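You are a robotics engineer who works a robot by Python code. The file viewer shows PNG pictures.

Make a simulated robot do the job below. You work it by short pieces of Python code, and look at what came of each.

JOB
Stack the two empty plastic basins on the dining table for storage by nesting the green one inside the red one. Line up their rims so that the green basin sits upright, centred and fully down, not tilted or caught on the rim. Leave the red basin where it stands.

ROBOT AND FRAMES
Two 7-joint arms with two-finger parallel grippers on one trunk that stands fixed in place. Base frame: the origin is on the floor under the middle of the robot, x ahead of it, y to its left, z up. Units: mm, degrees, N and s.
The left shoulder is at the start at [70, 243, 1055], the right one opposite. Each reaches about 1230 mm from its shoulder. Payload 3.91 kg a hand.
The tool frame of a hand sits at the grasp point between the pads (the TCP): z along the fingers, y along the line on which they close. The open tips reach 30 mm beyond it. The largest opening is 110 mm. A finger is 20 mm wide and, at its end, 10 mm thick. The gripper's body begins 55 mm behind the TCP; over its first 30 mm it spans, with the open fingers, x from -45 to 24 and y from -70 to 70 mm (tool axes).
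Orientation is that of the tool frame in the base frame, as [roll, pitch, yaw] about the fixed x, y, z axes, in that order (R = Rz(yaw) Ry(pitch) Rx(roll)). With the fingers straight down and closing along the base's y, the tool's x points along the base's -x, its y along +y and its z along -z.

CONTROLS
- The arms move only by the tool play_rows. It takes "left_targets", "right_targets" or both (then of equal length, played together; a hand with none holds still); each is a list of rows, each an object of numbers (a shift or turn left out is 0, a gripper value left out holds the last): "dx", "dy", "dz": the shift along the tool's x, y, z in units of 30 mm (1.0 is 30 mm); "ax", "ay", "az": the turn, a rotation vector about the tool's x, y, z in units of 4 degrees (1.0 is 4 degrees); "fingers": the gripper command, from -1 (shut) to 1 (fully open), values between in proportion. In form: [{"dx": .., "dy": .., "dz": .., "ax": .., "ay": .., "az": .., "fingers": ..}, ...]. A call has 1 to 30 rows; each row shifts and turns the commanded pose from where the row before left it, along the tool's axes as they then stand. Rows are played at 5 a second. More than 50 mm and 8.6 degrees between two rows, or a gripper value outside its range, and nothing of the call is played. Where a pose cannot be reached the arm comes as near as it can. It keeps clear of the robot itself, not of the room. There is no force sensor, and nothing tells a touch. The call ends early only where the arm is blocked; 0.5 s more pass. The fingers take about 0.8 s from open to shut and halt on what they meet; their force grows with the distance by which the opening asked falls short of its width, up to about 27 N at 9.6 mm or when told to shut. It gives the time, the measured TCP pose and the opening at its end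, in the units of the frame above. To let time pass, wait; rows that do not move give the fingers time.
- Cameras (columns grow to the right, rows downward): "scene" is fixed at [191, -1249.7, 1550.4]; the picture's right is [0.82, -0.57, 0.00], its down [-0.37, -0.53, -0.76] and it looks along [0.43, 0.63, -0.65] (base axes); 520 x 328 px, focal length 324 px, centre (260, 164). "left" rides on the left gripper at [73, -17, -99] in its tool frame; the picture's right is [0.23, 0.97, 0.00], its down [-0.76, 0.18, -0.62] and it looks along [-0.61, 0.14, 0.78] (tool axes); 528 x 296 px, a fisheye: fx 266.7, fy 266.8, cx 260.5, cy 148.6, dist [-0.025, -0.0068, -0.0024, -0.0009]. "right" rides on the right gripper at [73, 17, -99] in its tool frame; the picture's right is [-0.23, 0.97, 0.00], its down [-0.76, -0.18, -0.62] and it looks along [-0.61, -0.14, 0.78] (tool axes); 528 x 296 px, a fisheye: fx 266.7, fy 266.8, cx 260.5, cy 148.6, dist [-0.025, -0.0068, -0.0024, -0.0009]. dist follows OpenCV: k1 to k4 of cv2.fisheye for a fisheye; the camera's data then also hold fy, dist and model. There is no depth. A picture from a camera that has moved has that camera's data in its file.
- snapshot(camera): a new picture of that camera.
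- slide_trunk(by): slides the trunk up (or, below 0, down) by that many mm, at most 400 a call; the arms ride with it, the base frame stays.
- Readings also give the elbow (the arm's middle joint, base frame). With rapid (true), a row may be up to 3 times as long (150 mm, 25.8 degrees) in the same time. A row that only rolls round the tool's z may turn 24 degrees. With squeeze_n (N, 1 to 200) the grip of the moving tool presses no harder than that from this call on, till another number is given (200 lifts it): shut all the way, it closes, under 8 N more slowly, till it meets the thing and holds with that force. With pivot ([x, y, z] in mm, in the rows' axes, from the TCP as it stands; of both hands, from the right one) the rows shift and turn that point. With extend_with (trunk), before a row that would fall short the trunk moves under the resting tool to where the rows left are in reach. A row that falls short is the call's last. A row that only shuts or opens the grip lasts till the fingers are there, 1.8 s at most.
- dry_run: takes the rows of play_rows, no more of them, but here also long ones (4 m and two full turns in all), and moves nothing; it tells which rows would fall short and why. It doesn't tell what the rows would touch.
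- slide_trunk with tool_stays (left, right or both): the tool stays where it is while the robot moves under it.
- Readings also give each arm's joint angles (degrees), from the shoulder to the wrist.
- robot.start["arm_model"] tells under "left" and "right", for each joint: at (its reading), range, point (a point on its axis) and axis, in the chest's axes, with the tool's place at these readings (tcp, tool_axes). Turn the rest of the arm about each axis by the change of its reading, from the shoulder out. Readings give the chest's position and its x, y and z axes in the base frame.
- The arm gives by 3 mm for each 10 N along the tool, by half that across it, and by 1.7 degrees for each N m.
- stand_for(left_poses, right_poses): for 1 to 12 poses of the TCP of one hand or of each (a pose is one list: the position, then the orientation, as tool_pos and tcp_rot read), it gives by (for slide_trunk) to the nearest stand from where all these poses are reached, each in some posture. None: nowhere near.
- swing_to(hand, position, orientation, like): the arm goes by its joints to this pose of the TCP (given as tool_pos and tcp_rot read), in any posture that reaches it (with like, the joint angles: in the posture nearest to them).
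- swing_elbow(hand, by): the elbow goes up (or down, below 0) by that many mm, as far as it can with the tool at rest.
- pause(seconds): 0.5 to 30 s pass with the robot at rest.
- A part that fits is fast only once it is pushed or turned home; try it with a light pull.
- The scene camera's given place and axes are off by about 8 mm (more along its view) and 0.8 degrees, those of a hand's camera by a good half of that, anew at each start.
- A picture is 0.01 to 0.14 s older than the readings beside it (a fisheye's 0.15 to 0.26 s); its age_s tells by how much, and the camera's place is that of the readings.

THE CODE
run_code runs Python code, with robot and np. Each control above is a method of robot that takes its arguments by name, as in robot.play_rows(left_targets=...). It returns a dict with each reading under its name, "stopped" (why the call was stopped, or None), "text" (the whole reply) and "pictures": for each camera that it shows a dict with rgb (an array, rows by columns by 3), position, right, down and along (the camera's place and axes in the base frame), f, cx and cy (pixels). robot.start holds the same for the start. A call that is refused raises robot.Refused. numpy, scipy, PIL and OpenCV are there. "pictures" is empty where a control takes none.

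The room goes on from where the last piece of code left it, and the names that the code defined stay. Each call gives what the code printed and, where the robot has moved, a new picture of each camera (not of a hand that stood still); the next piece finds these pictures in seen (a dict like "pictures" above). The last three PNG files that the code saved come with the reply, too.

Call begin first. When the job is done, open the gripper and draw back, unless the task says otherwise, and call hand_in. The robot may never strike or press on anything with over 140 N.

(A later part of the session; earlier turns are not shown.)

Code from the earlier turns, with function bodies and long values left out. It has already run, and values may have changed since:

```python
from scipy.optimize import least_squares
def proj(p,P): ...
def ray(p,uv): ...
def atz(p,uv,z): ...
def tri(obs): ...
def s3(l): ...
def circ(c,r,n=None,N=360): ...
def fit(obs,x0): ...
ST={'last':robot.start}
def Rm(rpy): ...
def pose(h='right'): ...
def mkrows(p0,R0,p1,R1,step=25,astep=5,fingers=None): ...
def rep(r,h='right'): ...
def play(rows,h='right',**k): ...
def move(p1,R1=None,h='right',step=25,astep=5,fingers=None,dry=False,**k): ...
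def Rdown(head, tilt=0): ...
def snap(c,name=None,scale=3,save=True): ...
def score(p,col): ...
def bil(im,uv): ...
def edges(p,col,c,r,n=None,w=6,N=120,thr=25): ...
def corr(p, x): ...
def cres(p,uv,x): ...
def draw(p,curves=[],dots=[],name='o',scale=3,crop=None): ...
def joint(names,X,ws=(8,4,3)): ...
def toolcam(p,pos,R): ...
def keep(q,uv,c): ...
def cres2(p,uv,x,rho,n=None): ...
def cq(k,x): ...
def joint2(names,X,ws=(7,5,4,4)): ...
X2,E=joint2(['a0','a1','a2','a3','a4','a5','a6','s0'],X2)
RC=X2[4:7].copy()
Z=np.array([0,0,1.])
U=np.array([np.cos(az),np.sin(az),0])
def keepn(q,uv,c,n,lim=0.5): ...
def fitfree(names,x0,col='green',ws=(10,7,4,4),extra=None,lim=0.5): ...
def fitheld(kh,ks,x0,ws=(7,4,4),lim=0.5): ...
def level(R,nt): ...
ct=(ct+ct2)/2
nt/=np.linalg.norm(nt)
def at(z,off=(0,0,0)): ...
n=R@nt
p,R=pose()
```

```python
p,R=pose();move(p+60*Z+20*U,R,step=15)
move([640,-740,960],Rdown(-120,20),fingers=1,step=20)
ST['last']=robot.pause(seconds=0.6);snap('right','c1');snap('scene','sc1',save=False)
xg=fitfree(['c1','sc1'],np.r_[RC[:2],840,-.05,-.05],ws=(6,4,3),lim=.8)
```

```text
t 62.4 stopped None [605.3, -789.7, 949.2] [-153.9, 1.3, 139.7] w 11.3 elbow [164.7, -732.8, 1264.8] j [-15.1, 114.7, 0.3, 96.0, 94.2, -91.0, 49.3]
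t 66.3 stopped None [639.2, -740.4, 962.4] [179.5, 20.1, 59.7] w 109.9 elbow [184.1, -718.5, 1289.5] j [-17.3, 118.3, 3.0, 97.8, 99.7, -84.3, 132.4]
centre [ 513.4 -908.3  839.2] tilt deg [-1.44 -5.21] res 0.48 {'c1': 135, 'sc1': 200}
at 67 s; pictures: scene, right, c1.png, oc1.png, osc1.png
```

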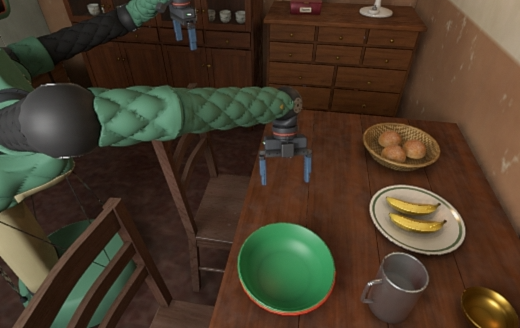

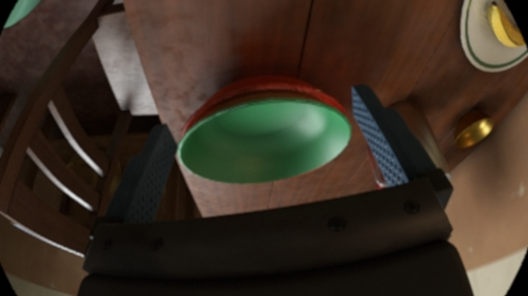

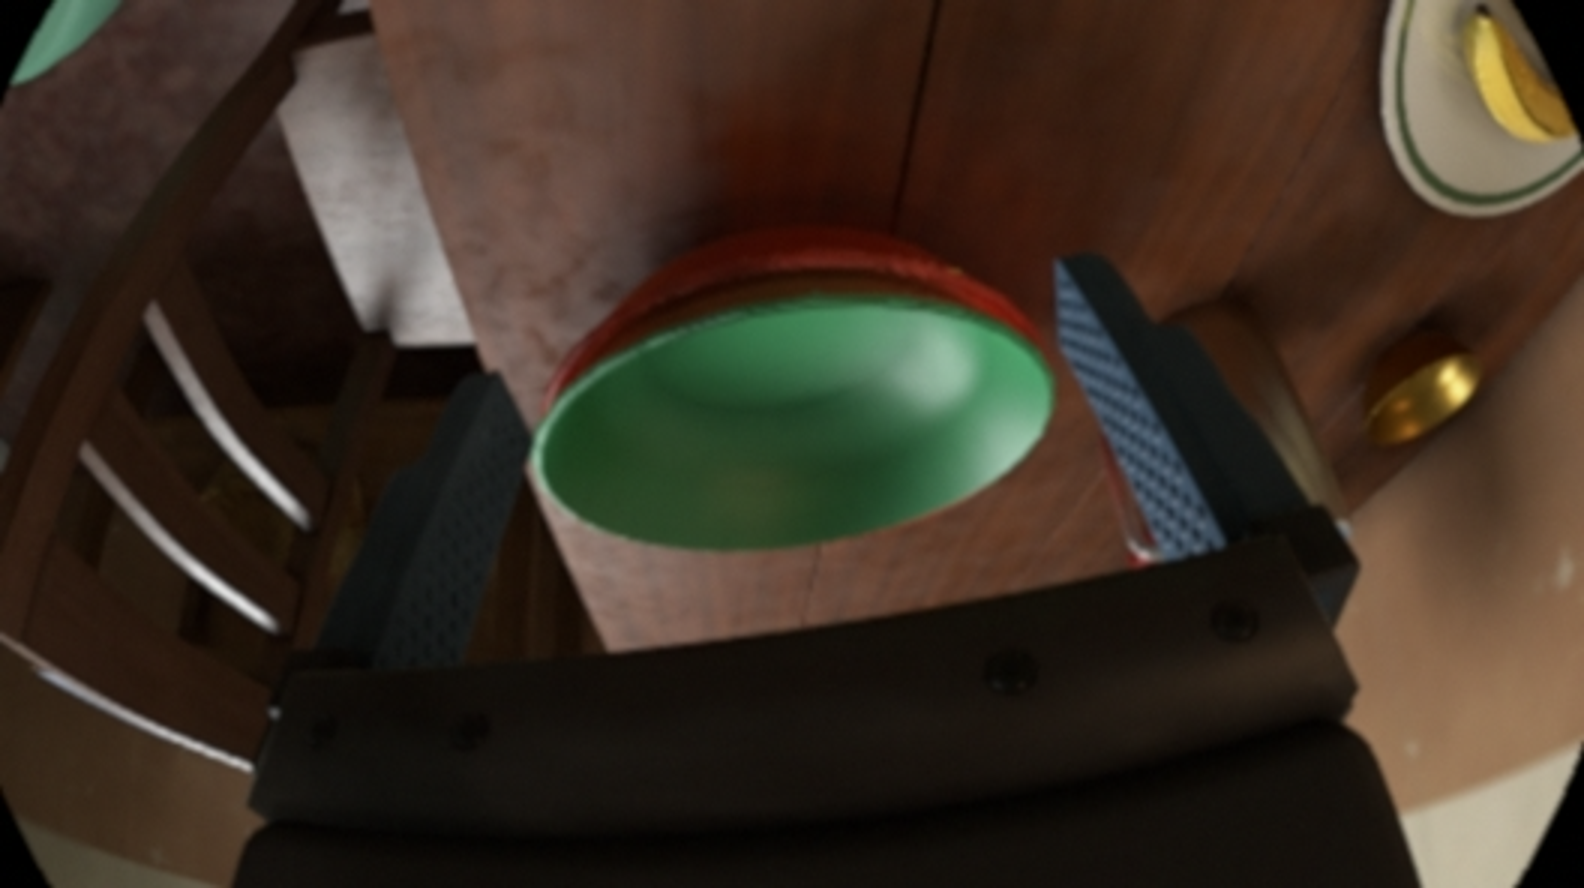

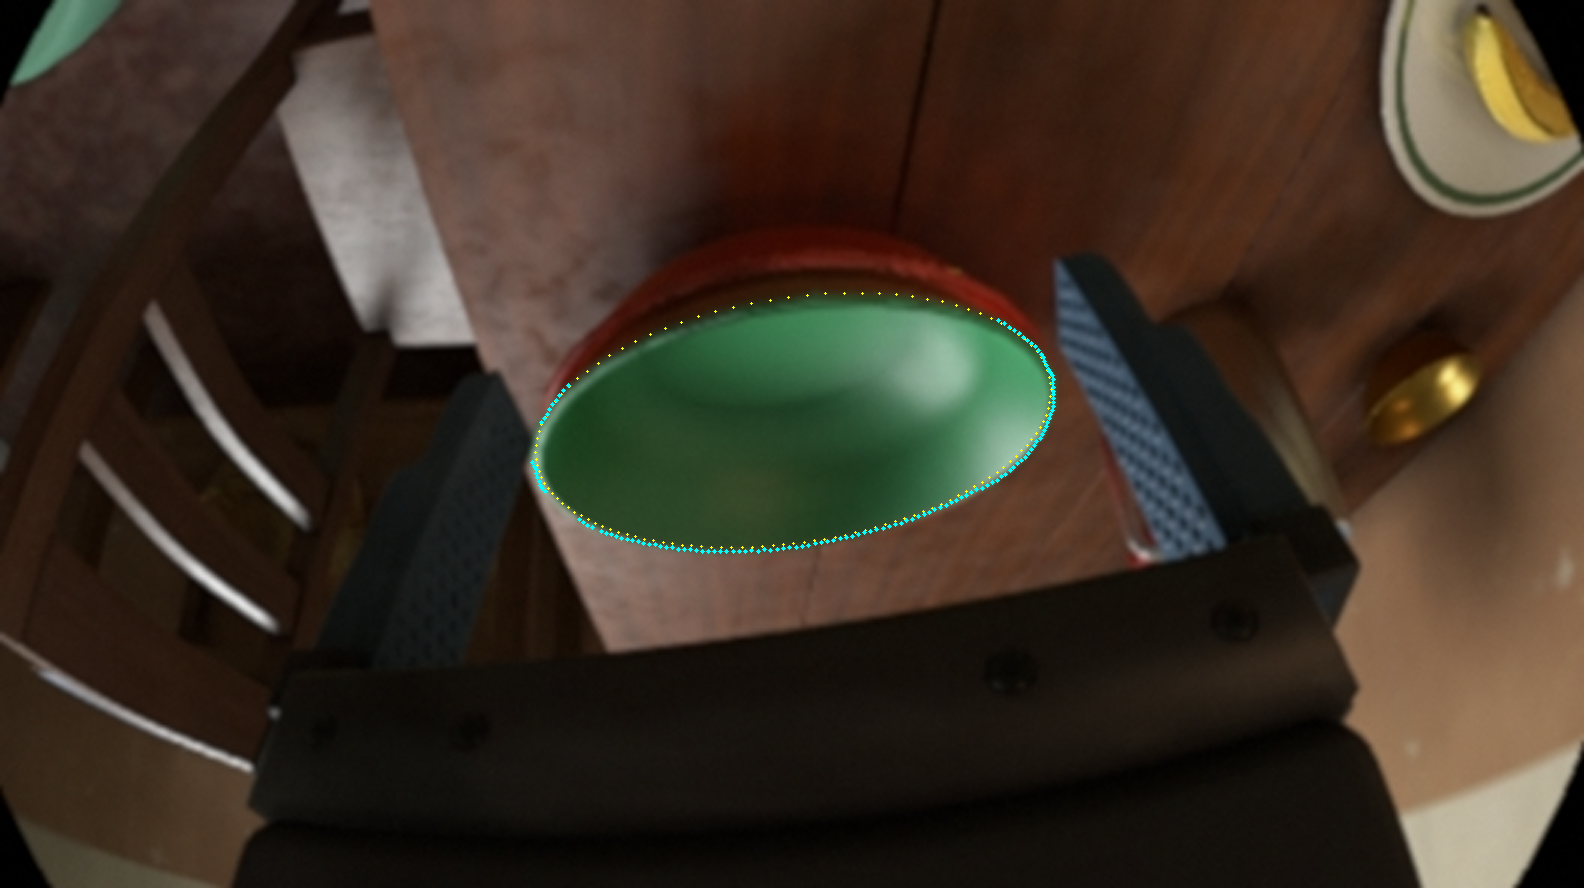

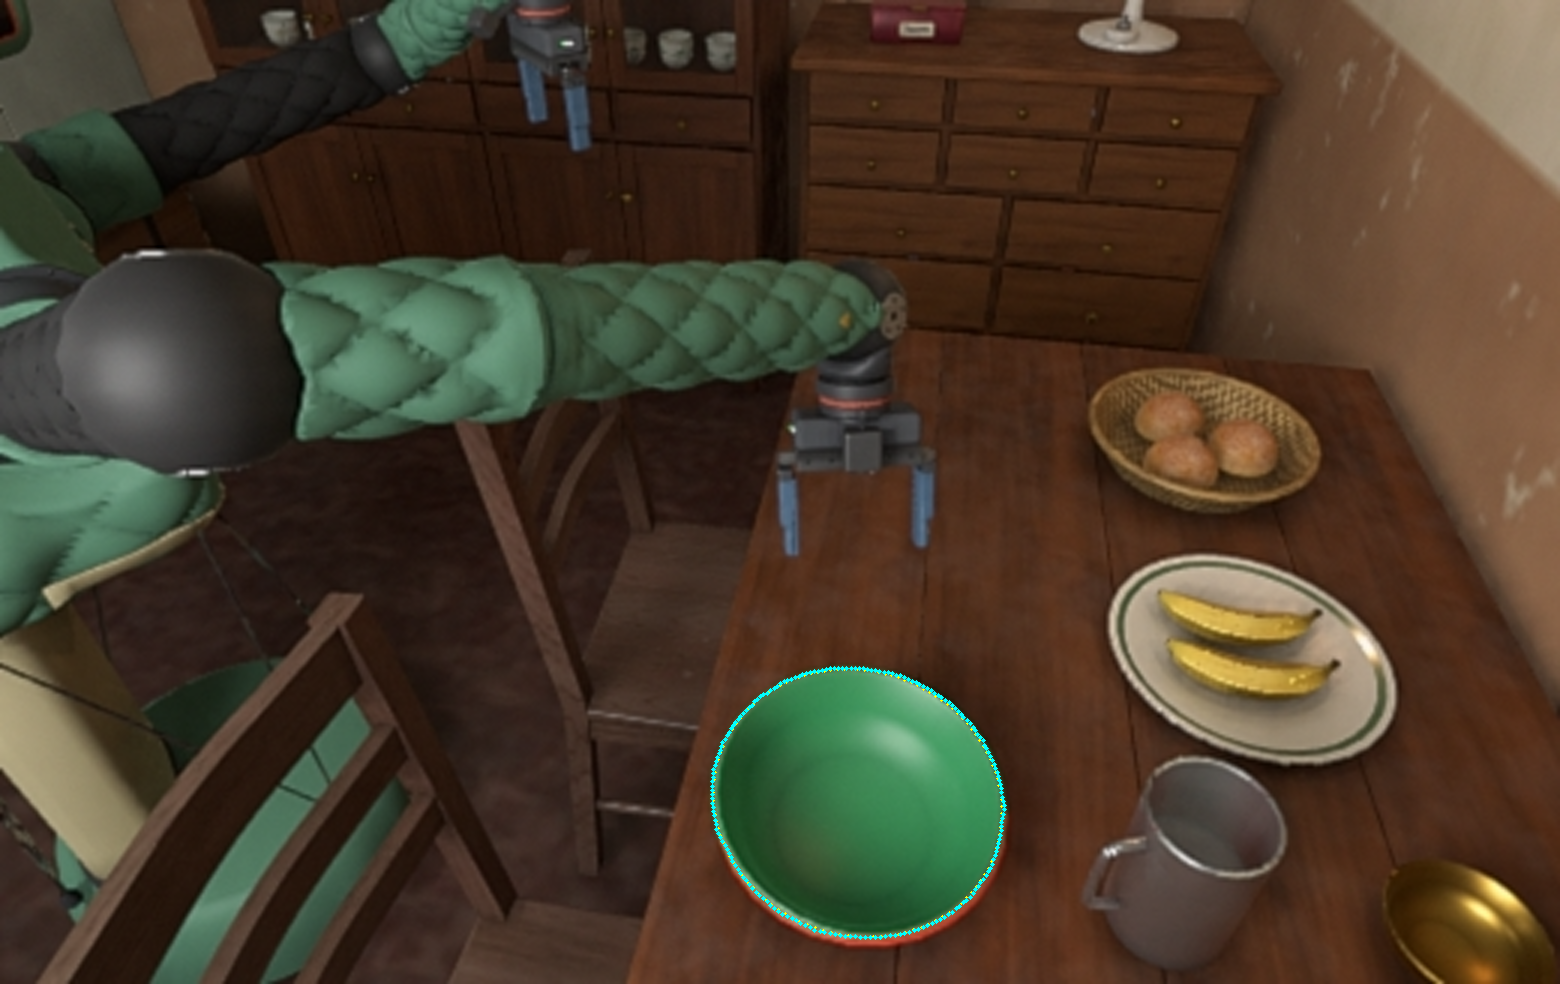

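```python
move([560,-720,990],Rdown(-70,25),step=25)
move([350,-800,1000],Rdown(-35,30),step=25)
ST['last']=robot.pause(seconds=0.5);snap('right','c2',save=False)
move([345,-800,900],Rdown(-35,36),step=20)
ST['last']=robot.pause(seconds=0.5);snap('right','c3');snap('scene','sc3')
```

```text
t 69.6 stopped None [560.7, -720.5, 989.5] [179.9, 25.0, 109.8] w 109.9 elbow [45.8, -733.5, 1284.3] j [14.7, 116.2, -20.8, 116.1, 85.1, -74.5, 92.4]
t 72.1 stopped None [349.4, -800.2, 999.4] [-179.9, 30.3, 145.3] w 109.9 elbow [-204.0, -634.8, 1315.4] j [48.9, 137.4, -62.5, 125.1, 94.2, -45.2, 36.2]
t 74.0 stopped None [344.7, -798.7, 902.0] [-179.9, 35.9, 145.1] w 109.9 elbow [-194.6, -655.7, 1284.0] j [50.4, 134.0, -74.7, 128.6, 70.8, -34.1, 52.3]
at 74 s; pictures: scene, right, c3.png, sc3.png
```

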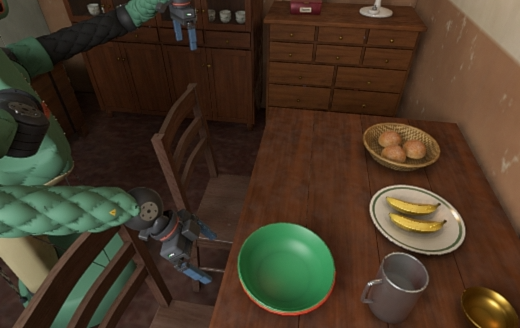

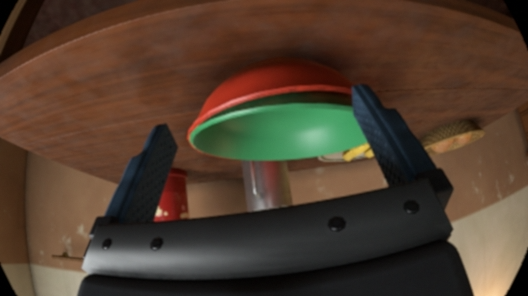

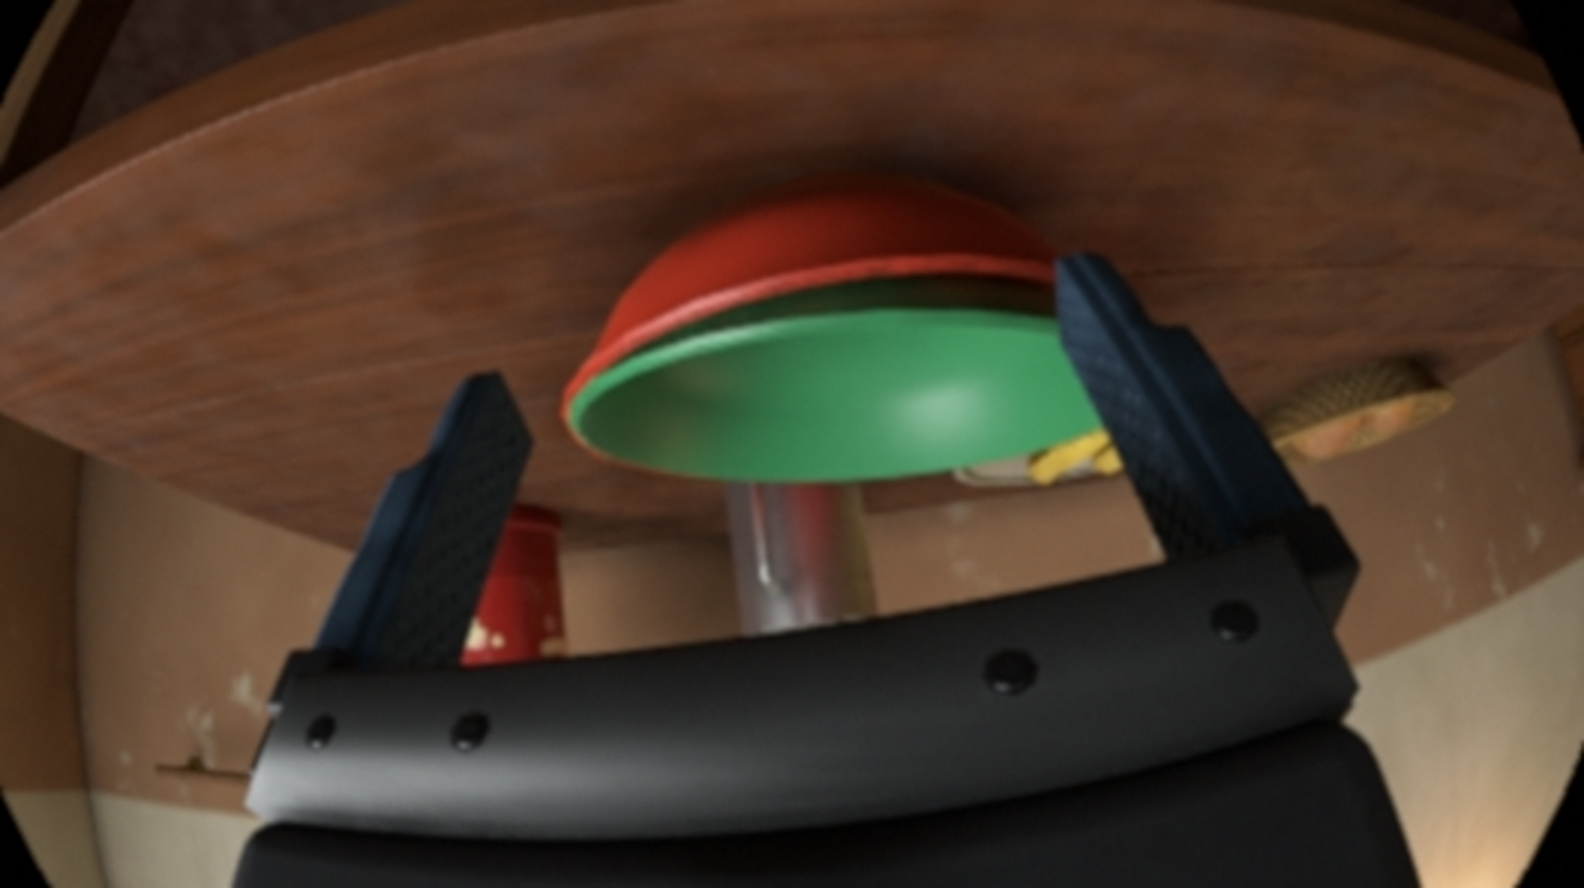

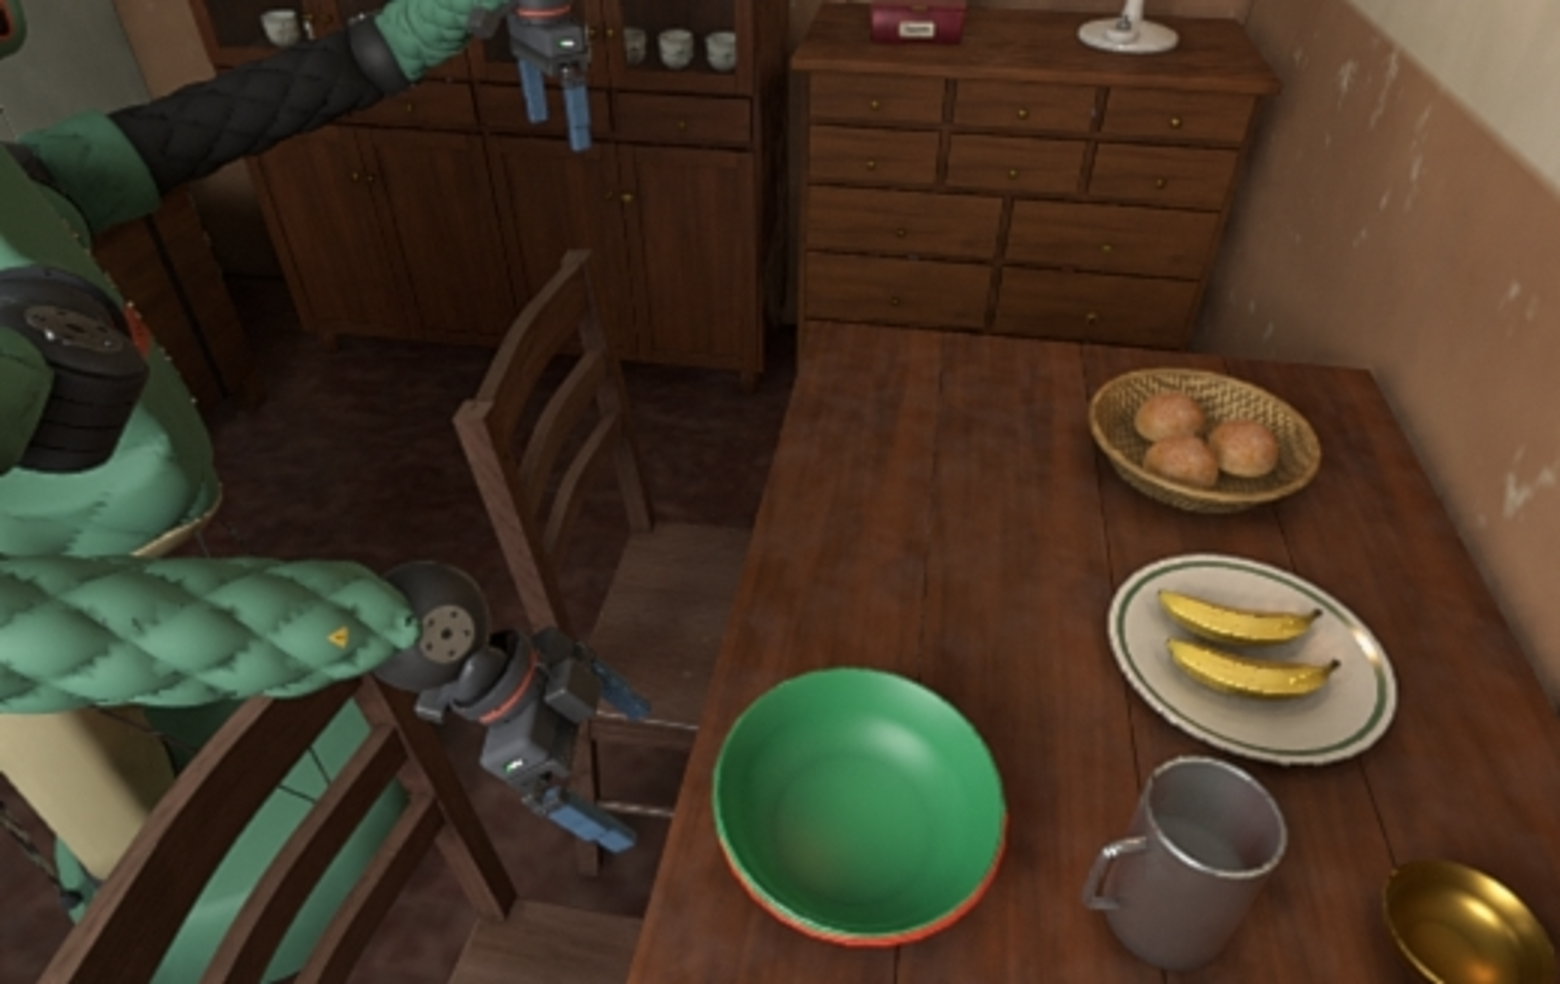

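```python
xg=fitfree(['c1','c2','c3','sc1'],xg,ws=(5,4,3),lim=.8)
print('high azimuth',np.degrees(np.arctan2(-xg[4],-xg[3])))
move([360,-800,1000],Rdown(-35,30),step=20)
```

```text
centre [ 515.1 -908.1  840.2] tilt deg [-1.58 -5.86] res 0.63 {'c1': 132, 'c2': 151, 'c3': 109, 'sc1': 200}
high azimuth 74.97902794599597
t 76.6 stopped None [361.3, -800.1, 998.0] [179.8, 30.3, 144.9] w 109.9 elbow [-188.8, -639.5, 1319.3] j [46.9, 136.6, -61.6, 124.4, 94.4, -44.0, 37.2]
at 77 s; pictures: scene, right, oc2.png, oc3.png, osc1.png
```

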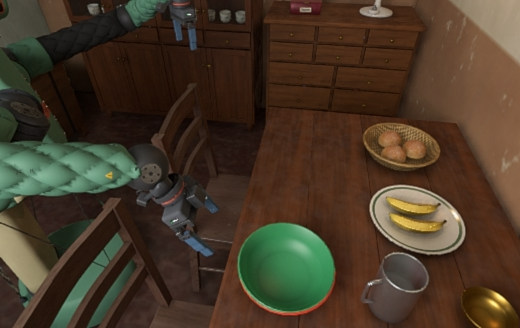

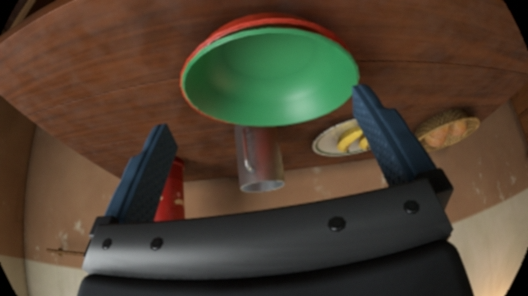

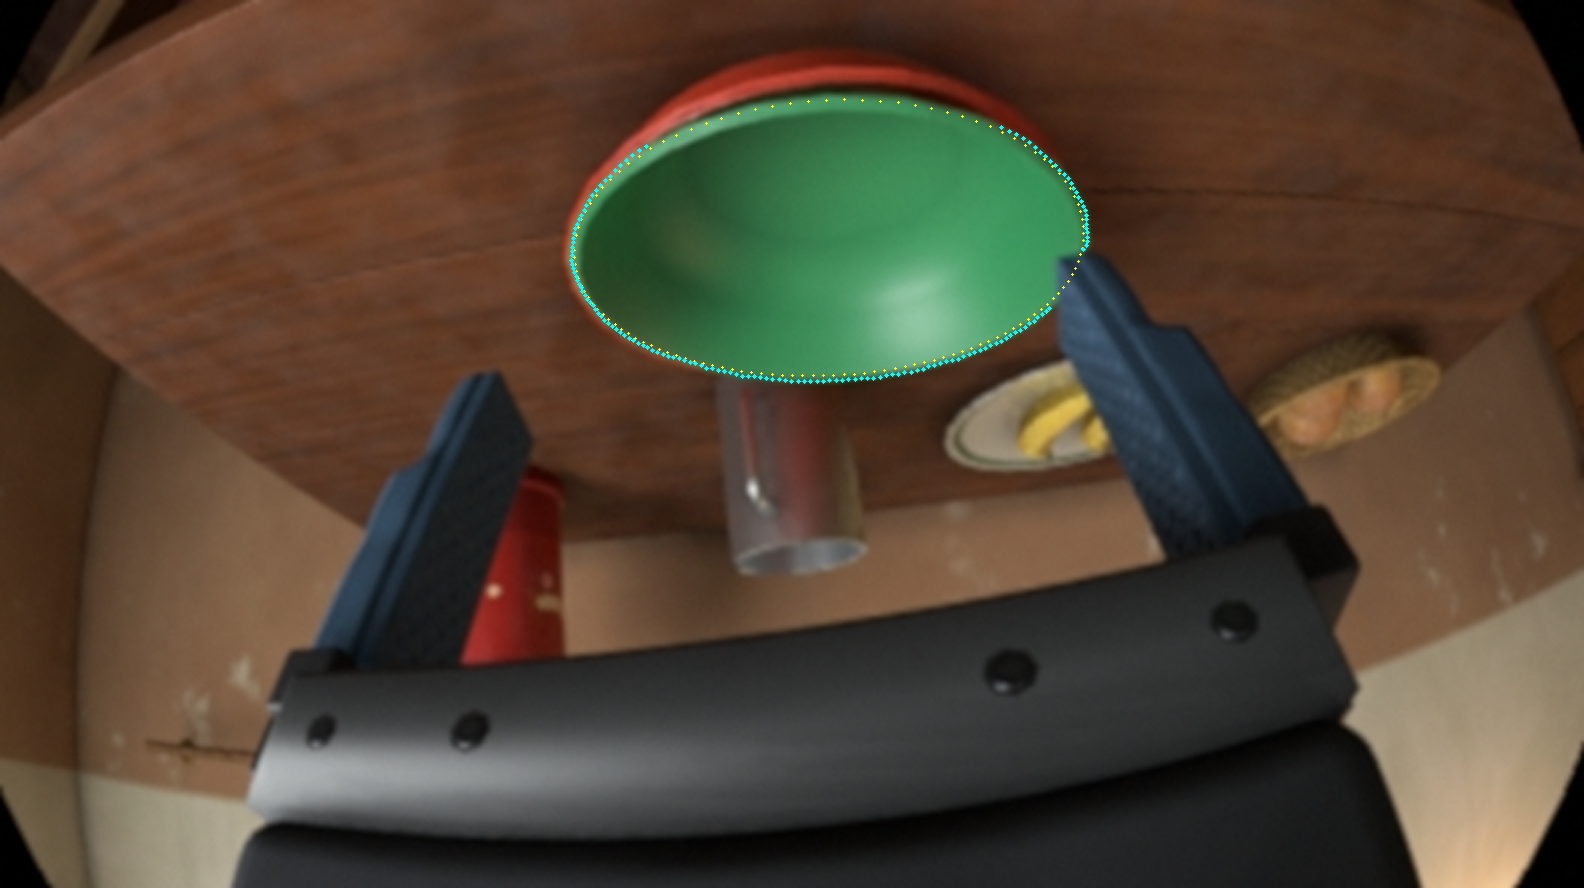

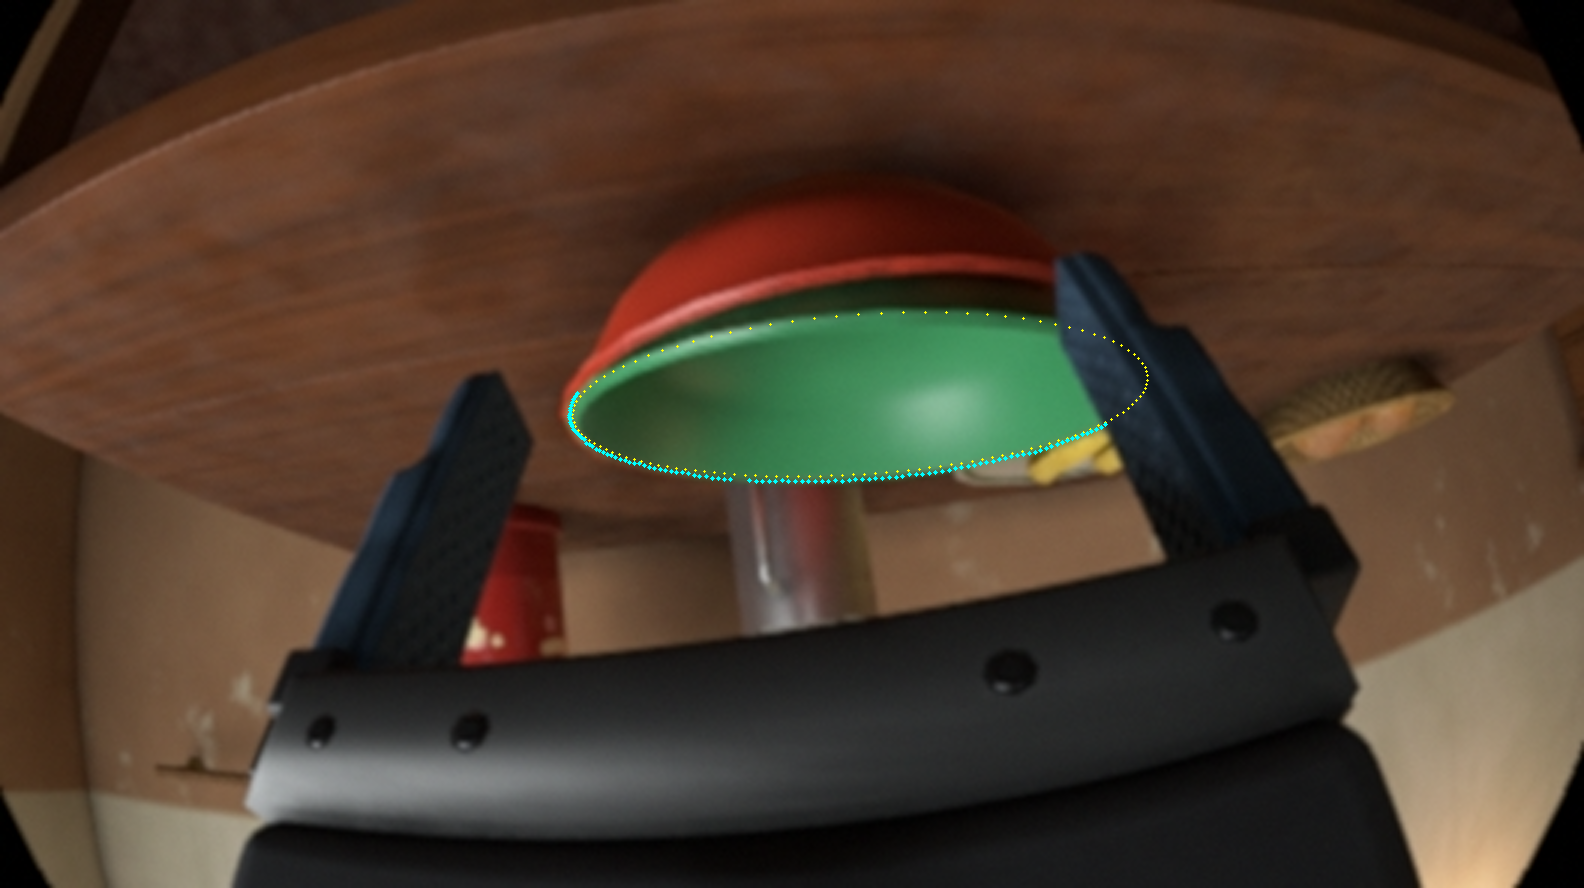

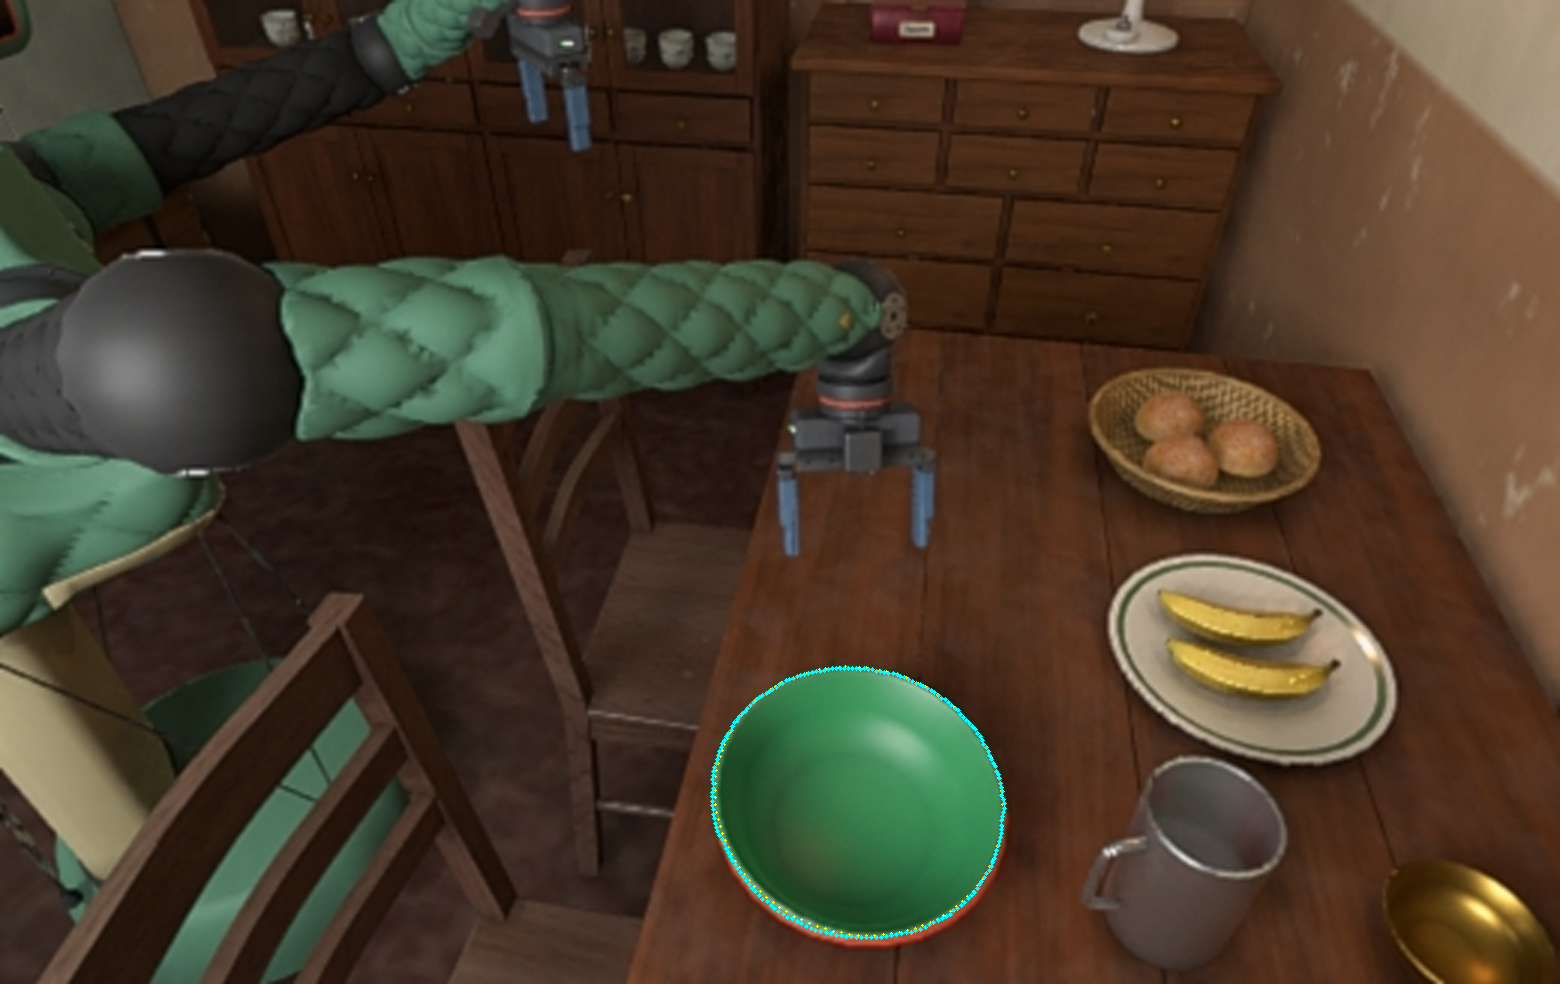

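```python
a=np.radians(75);U2=np.array([np.cos(a),np.sin(a),0])
HP=xg[:3]+120*U2+Z*(120.5*np.sin(np.radians(6))+2.5);print(HP)
RP=Rdown(-15,0)
move(HP+130*Z,RP,fingers=-1,step=22)
move(HP+45*Z+3*U2,RP,step=12);move(HP+33*Z,RP,step=3)
ST['last']=robot.pause(seconds=0.5);snap('right','d0');snap('scene','sd0',save=False)
move(HP+23*Z-2.5*U2,RP,step=1.5)
ST['last']=robot.pause(seconds=0.5);snap('right','d1',save=False);snap('scene','sd1',save=False)
for k in('d1','sd1'): draw(cq(k,X2),[circ(RC,120.5,N=120)],name='o'+k)
```

```text
[ 546.15483639 -792.19728459  855.30647357]
t 79.0 stopped None [545.2, -793.1, 985.7] [179.8, -0.5, 165.0] w 0.0 elbow [40.2, -755.9, 1213.3] j [23.1, 109.0, -26.3, 99.5, 107.0, -85.1, 15.8]
t 81.0 stopped None [548.0, -789.2, 899.6] [179.9, 0.1, 164.9] w 0.0 elbow [50.7, -766.4, 1193.2] j [21.9, 106.5, -32.0, 101.1, 103.3, -77.9, 17.3]
t 82.2 stopped None [546.5, -792.1, 887.7] [179.9, 0.1, 164.9] w 0.0 elbow [47.0, -763.2, 1190.3] j [21.9, 106.5, -33.3, 101.1, 103.1, -76.7, 17.0]
t 84.3 stopped None [546.6, -795.3, 878.4] [179.9, 0.1, 164.9] w 0.0 elbow [49.9, -767.2, 1189.2] j [21.8, 106.3, -34.0, 100.9, 102.8, -75.8, 16.7]
at 85 s; pictures: scene, right, d0.png, od1.png, osd1.png
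```

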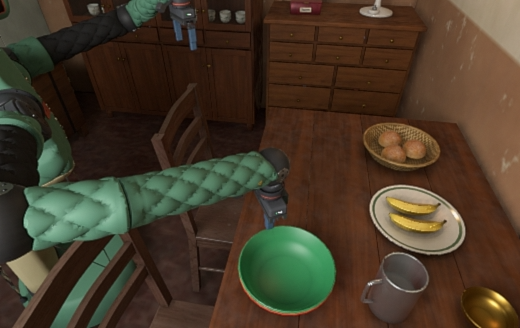

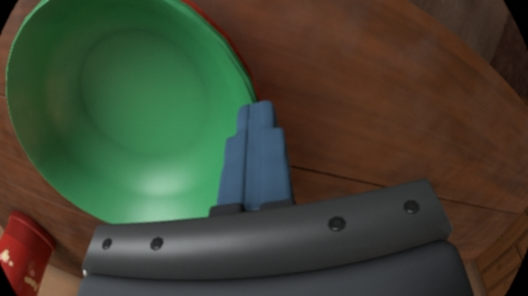

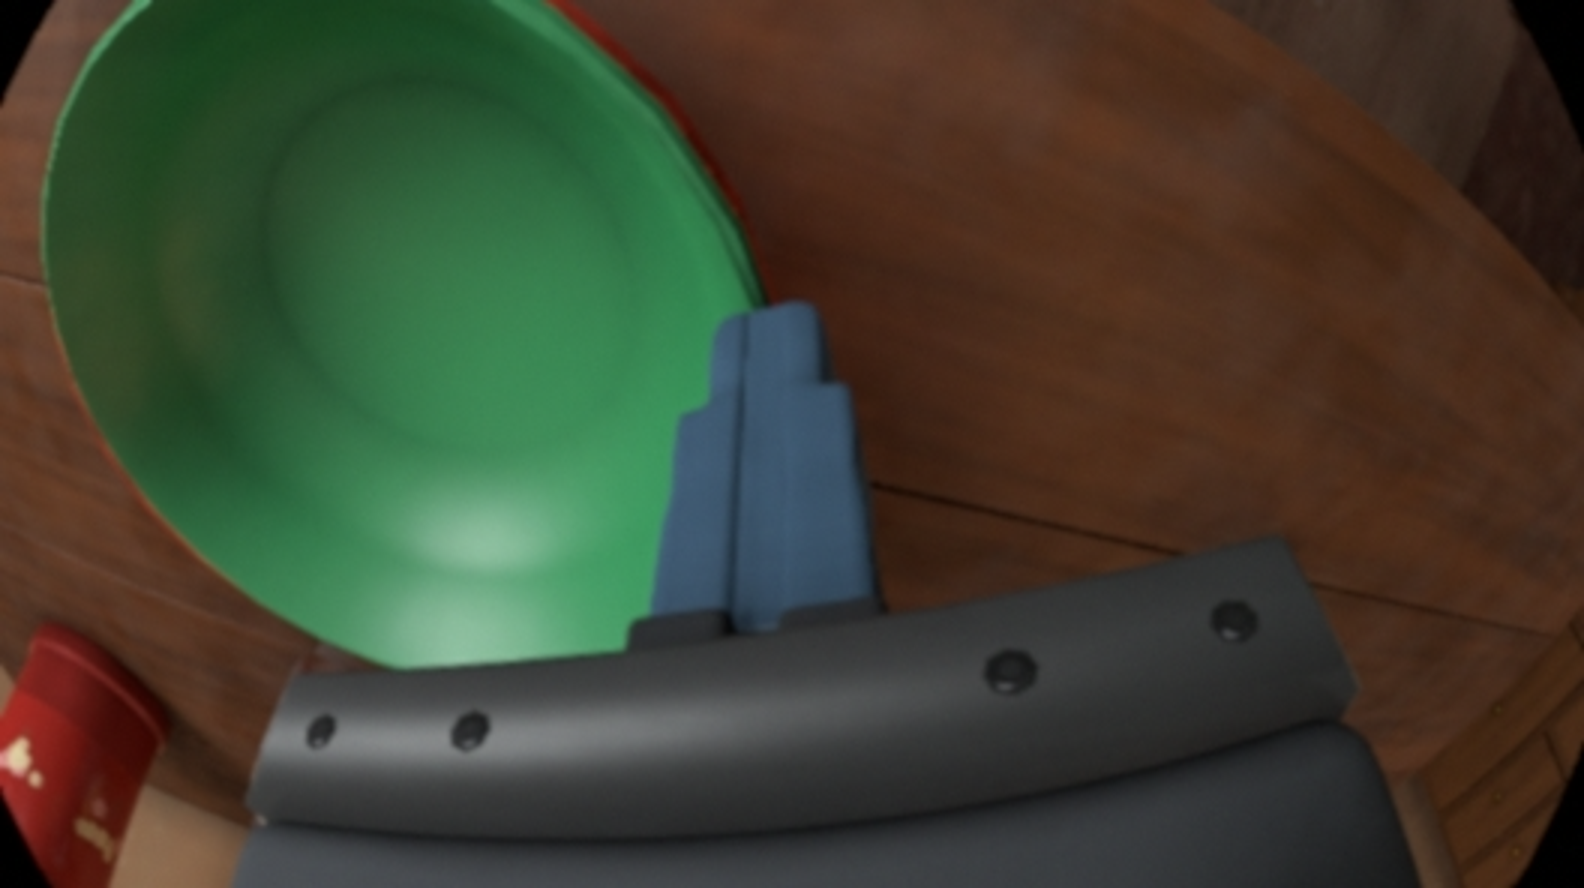

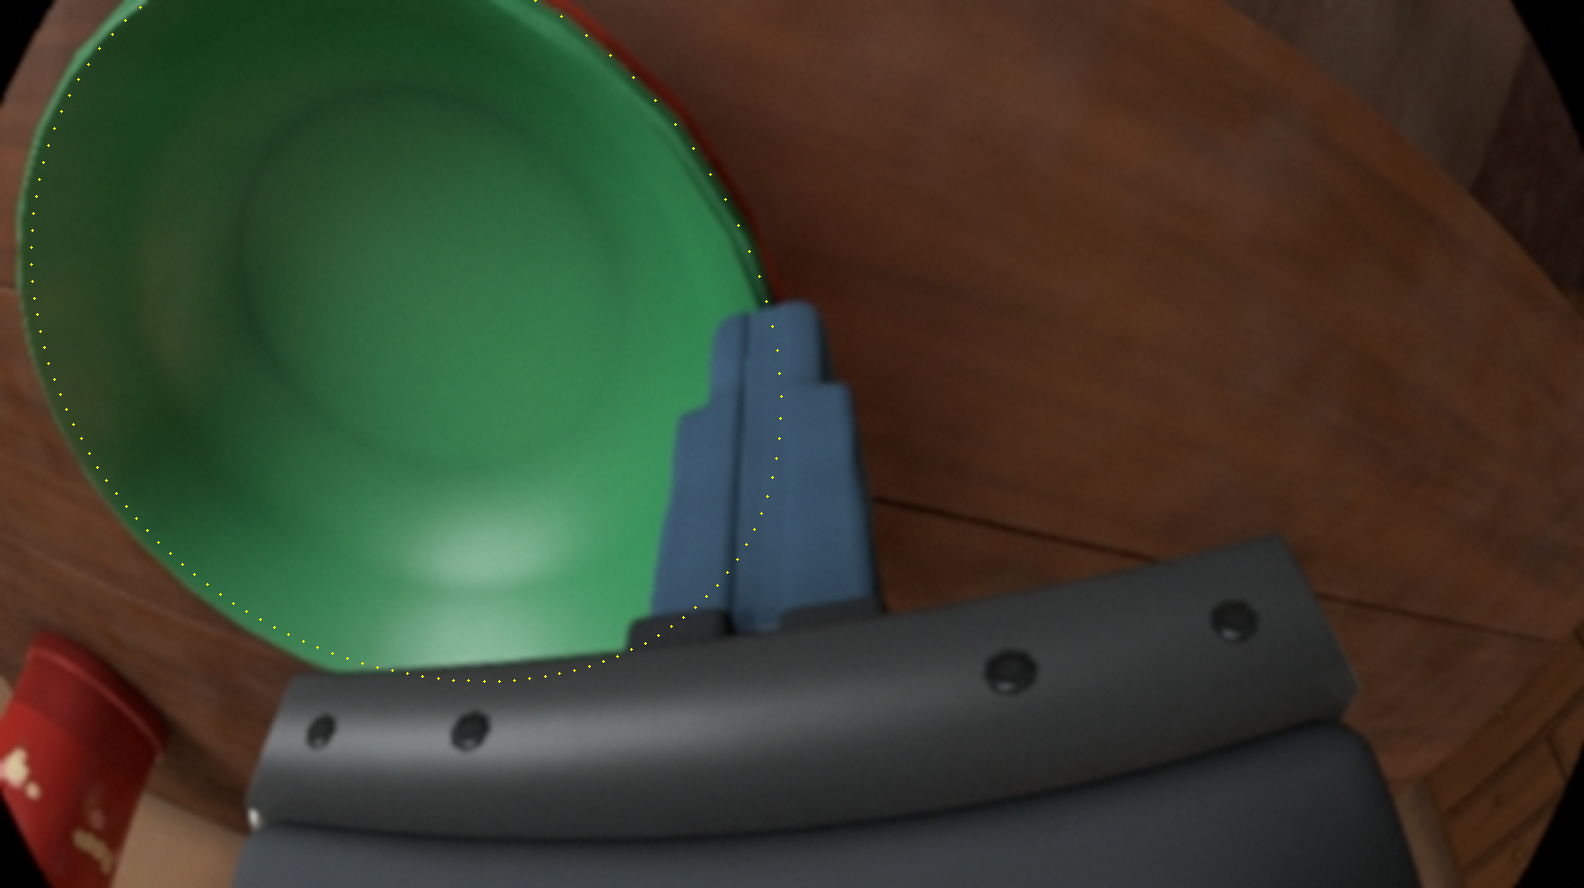

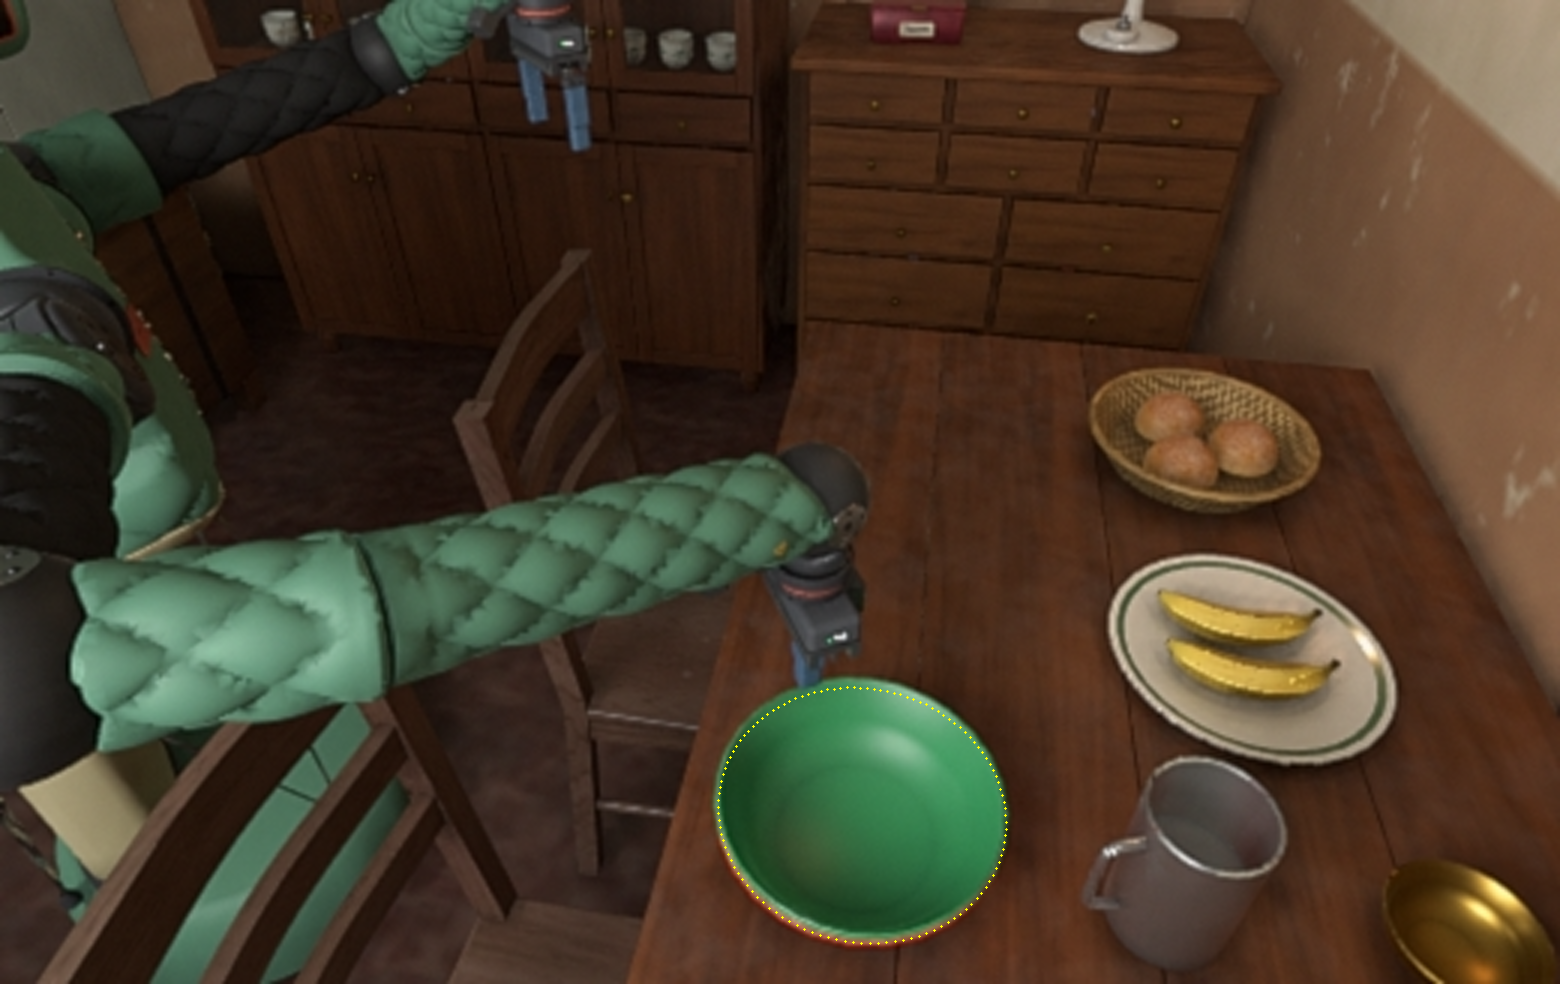

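```python
def fitfree2(names,x0,ws=(5,4,3),lim=.8,umax={},show=True):
    x=np.array(x0,float)
    for w in ws:
        EE={}
        for k in names:
            q=cq(k,X2);n=(x[3],x[4],1)
            e=edges(q,'green',x[:3],122.9,n,w=w,N=200,thr=12);e=e[keepn(q,e,x[:3],n,lim)]
            if k in umax: e=e[(e[:,0]<umax[k])|(e[:,1]<90)]
            EE[k]=e
        f=lambda x:np.concatenate([cres2(cq(k,X2),e,np.r_[x[:3],120.5],X2[20],(x[3],x[4],1)) for k,e in EE.items() if len(e)>3])
        r=least_squares(f,x,loss='soft_l1',f_scale=.5,x_scale=[1,1,1,.01,.01]);x=r.x
    print('centre',x[:3].round(1),'rel red',(x[:3]-RC).round(1),'tilt deg',np.degrees(np.arctan(x[3:])).round(2),'res',np.std(r.fun).round(2),{k:len(e) for k,e in EE.items()})
    if show:
        for k in names: draw(cq(k,X2),[circ(x[:3],120.5,(x[3],x[4],1),N=120)],[EE[k]],name='o'+k)
    return x
x0=fitfree2(['d0','sd0'],xg,umax={'d0':190},show=False)
x1=fitfree2(['d1','sd1'],np.r_[RC[:2],836,0,-.03],umax={'d1':190})
```

```text
centre [ 515.  -908.8  838.4] rel red [ 0.9  4.8 11. ] tilt deg [-1.27 -5.39] res 0.43 {'d0': 98, 'sd0': 193}
centre [ 515.2 -912.1  834.8] rel red [1.2 1.5 7.4] tilt deg [ 0.21 -1.54] res 0.4 {'d1': 94, 'sd1': 193}
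at 85 s; pictures: od1.png, osd1.png
```

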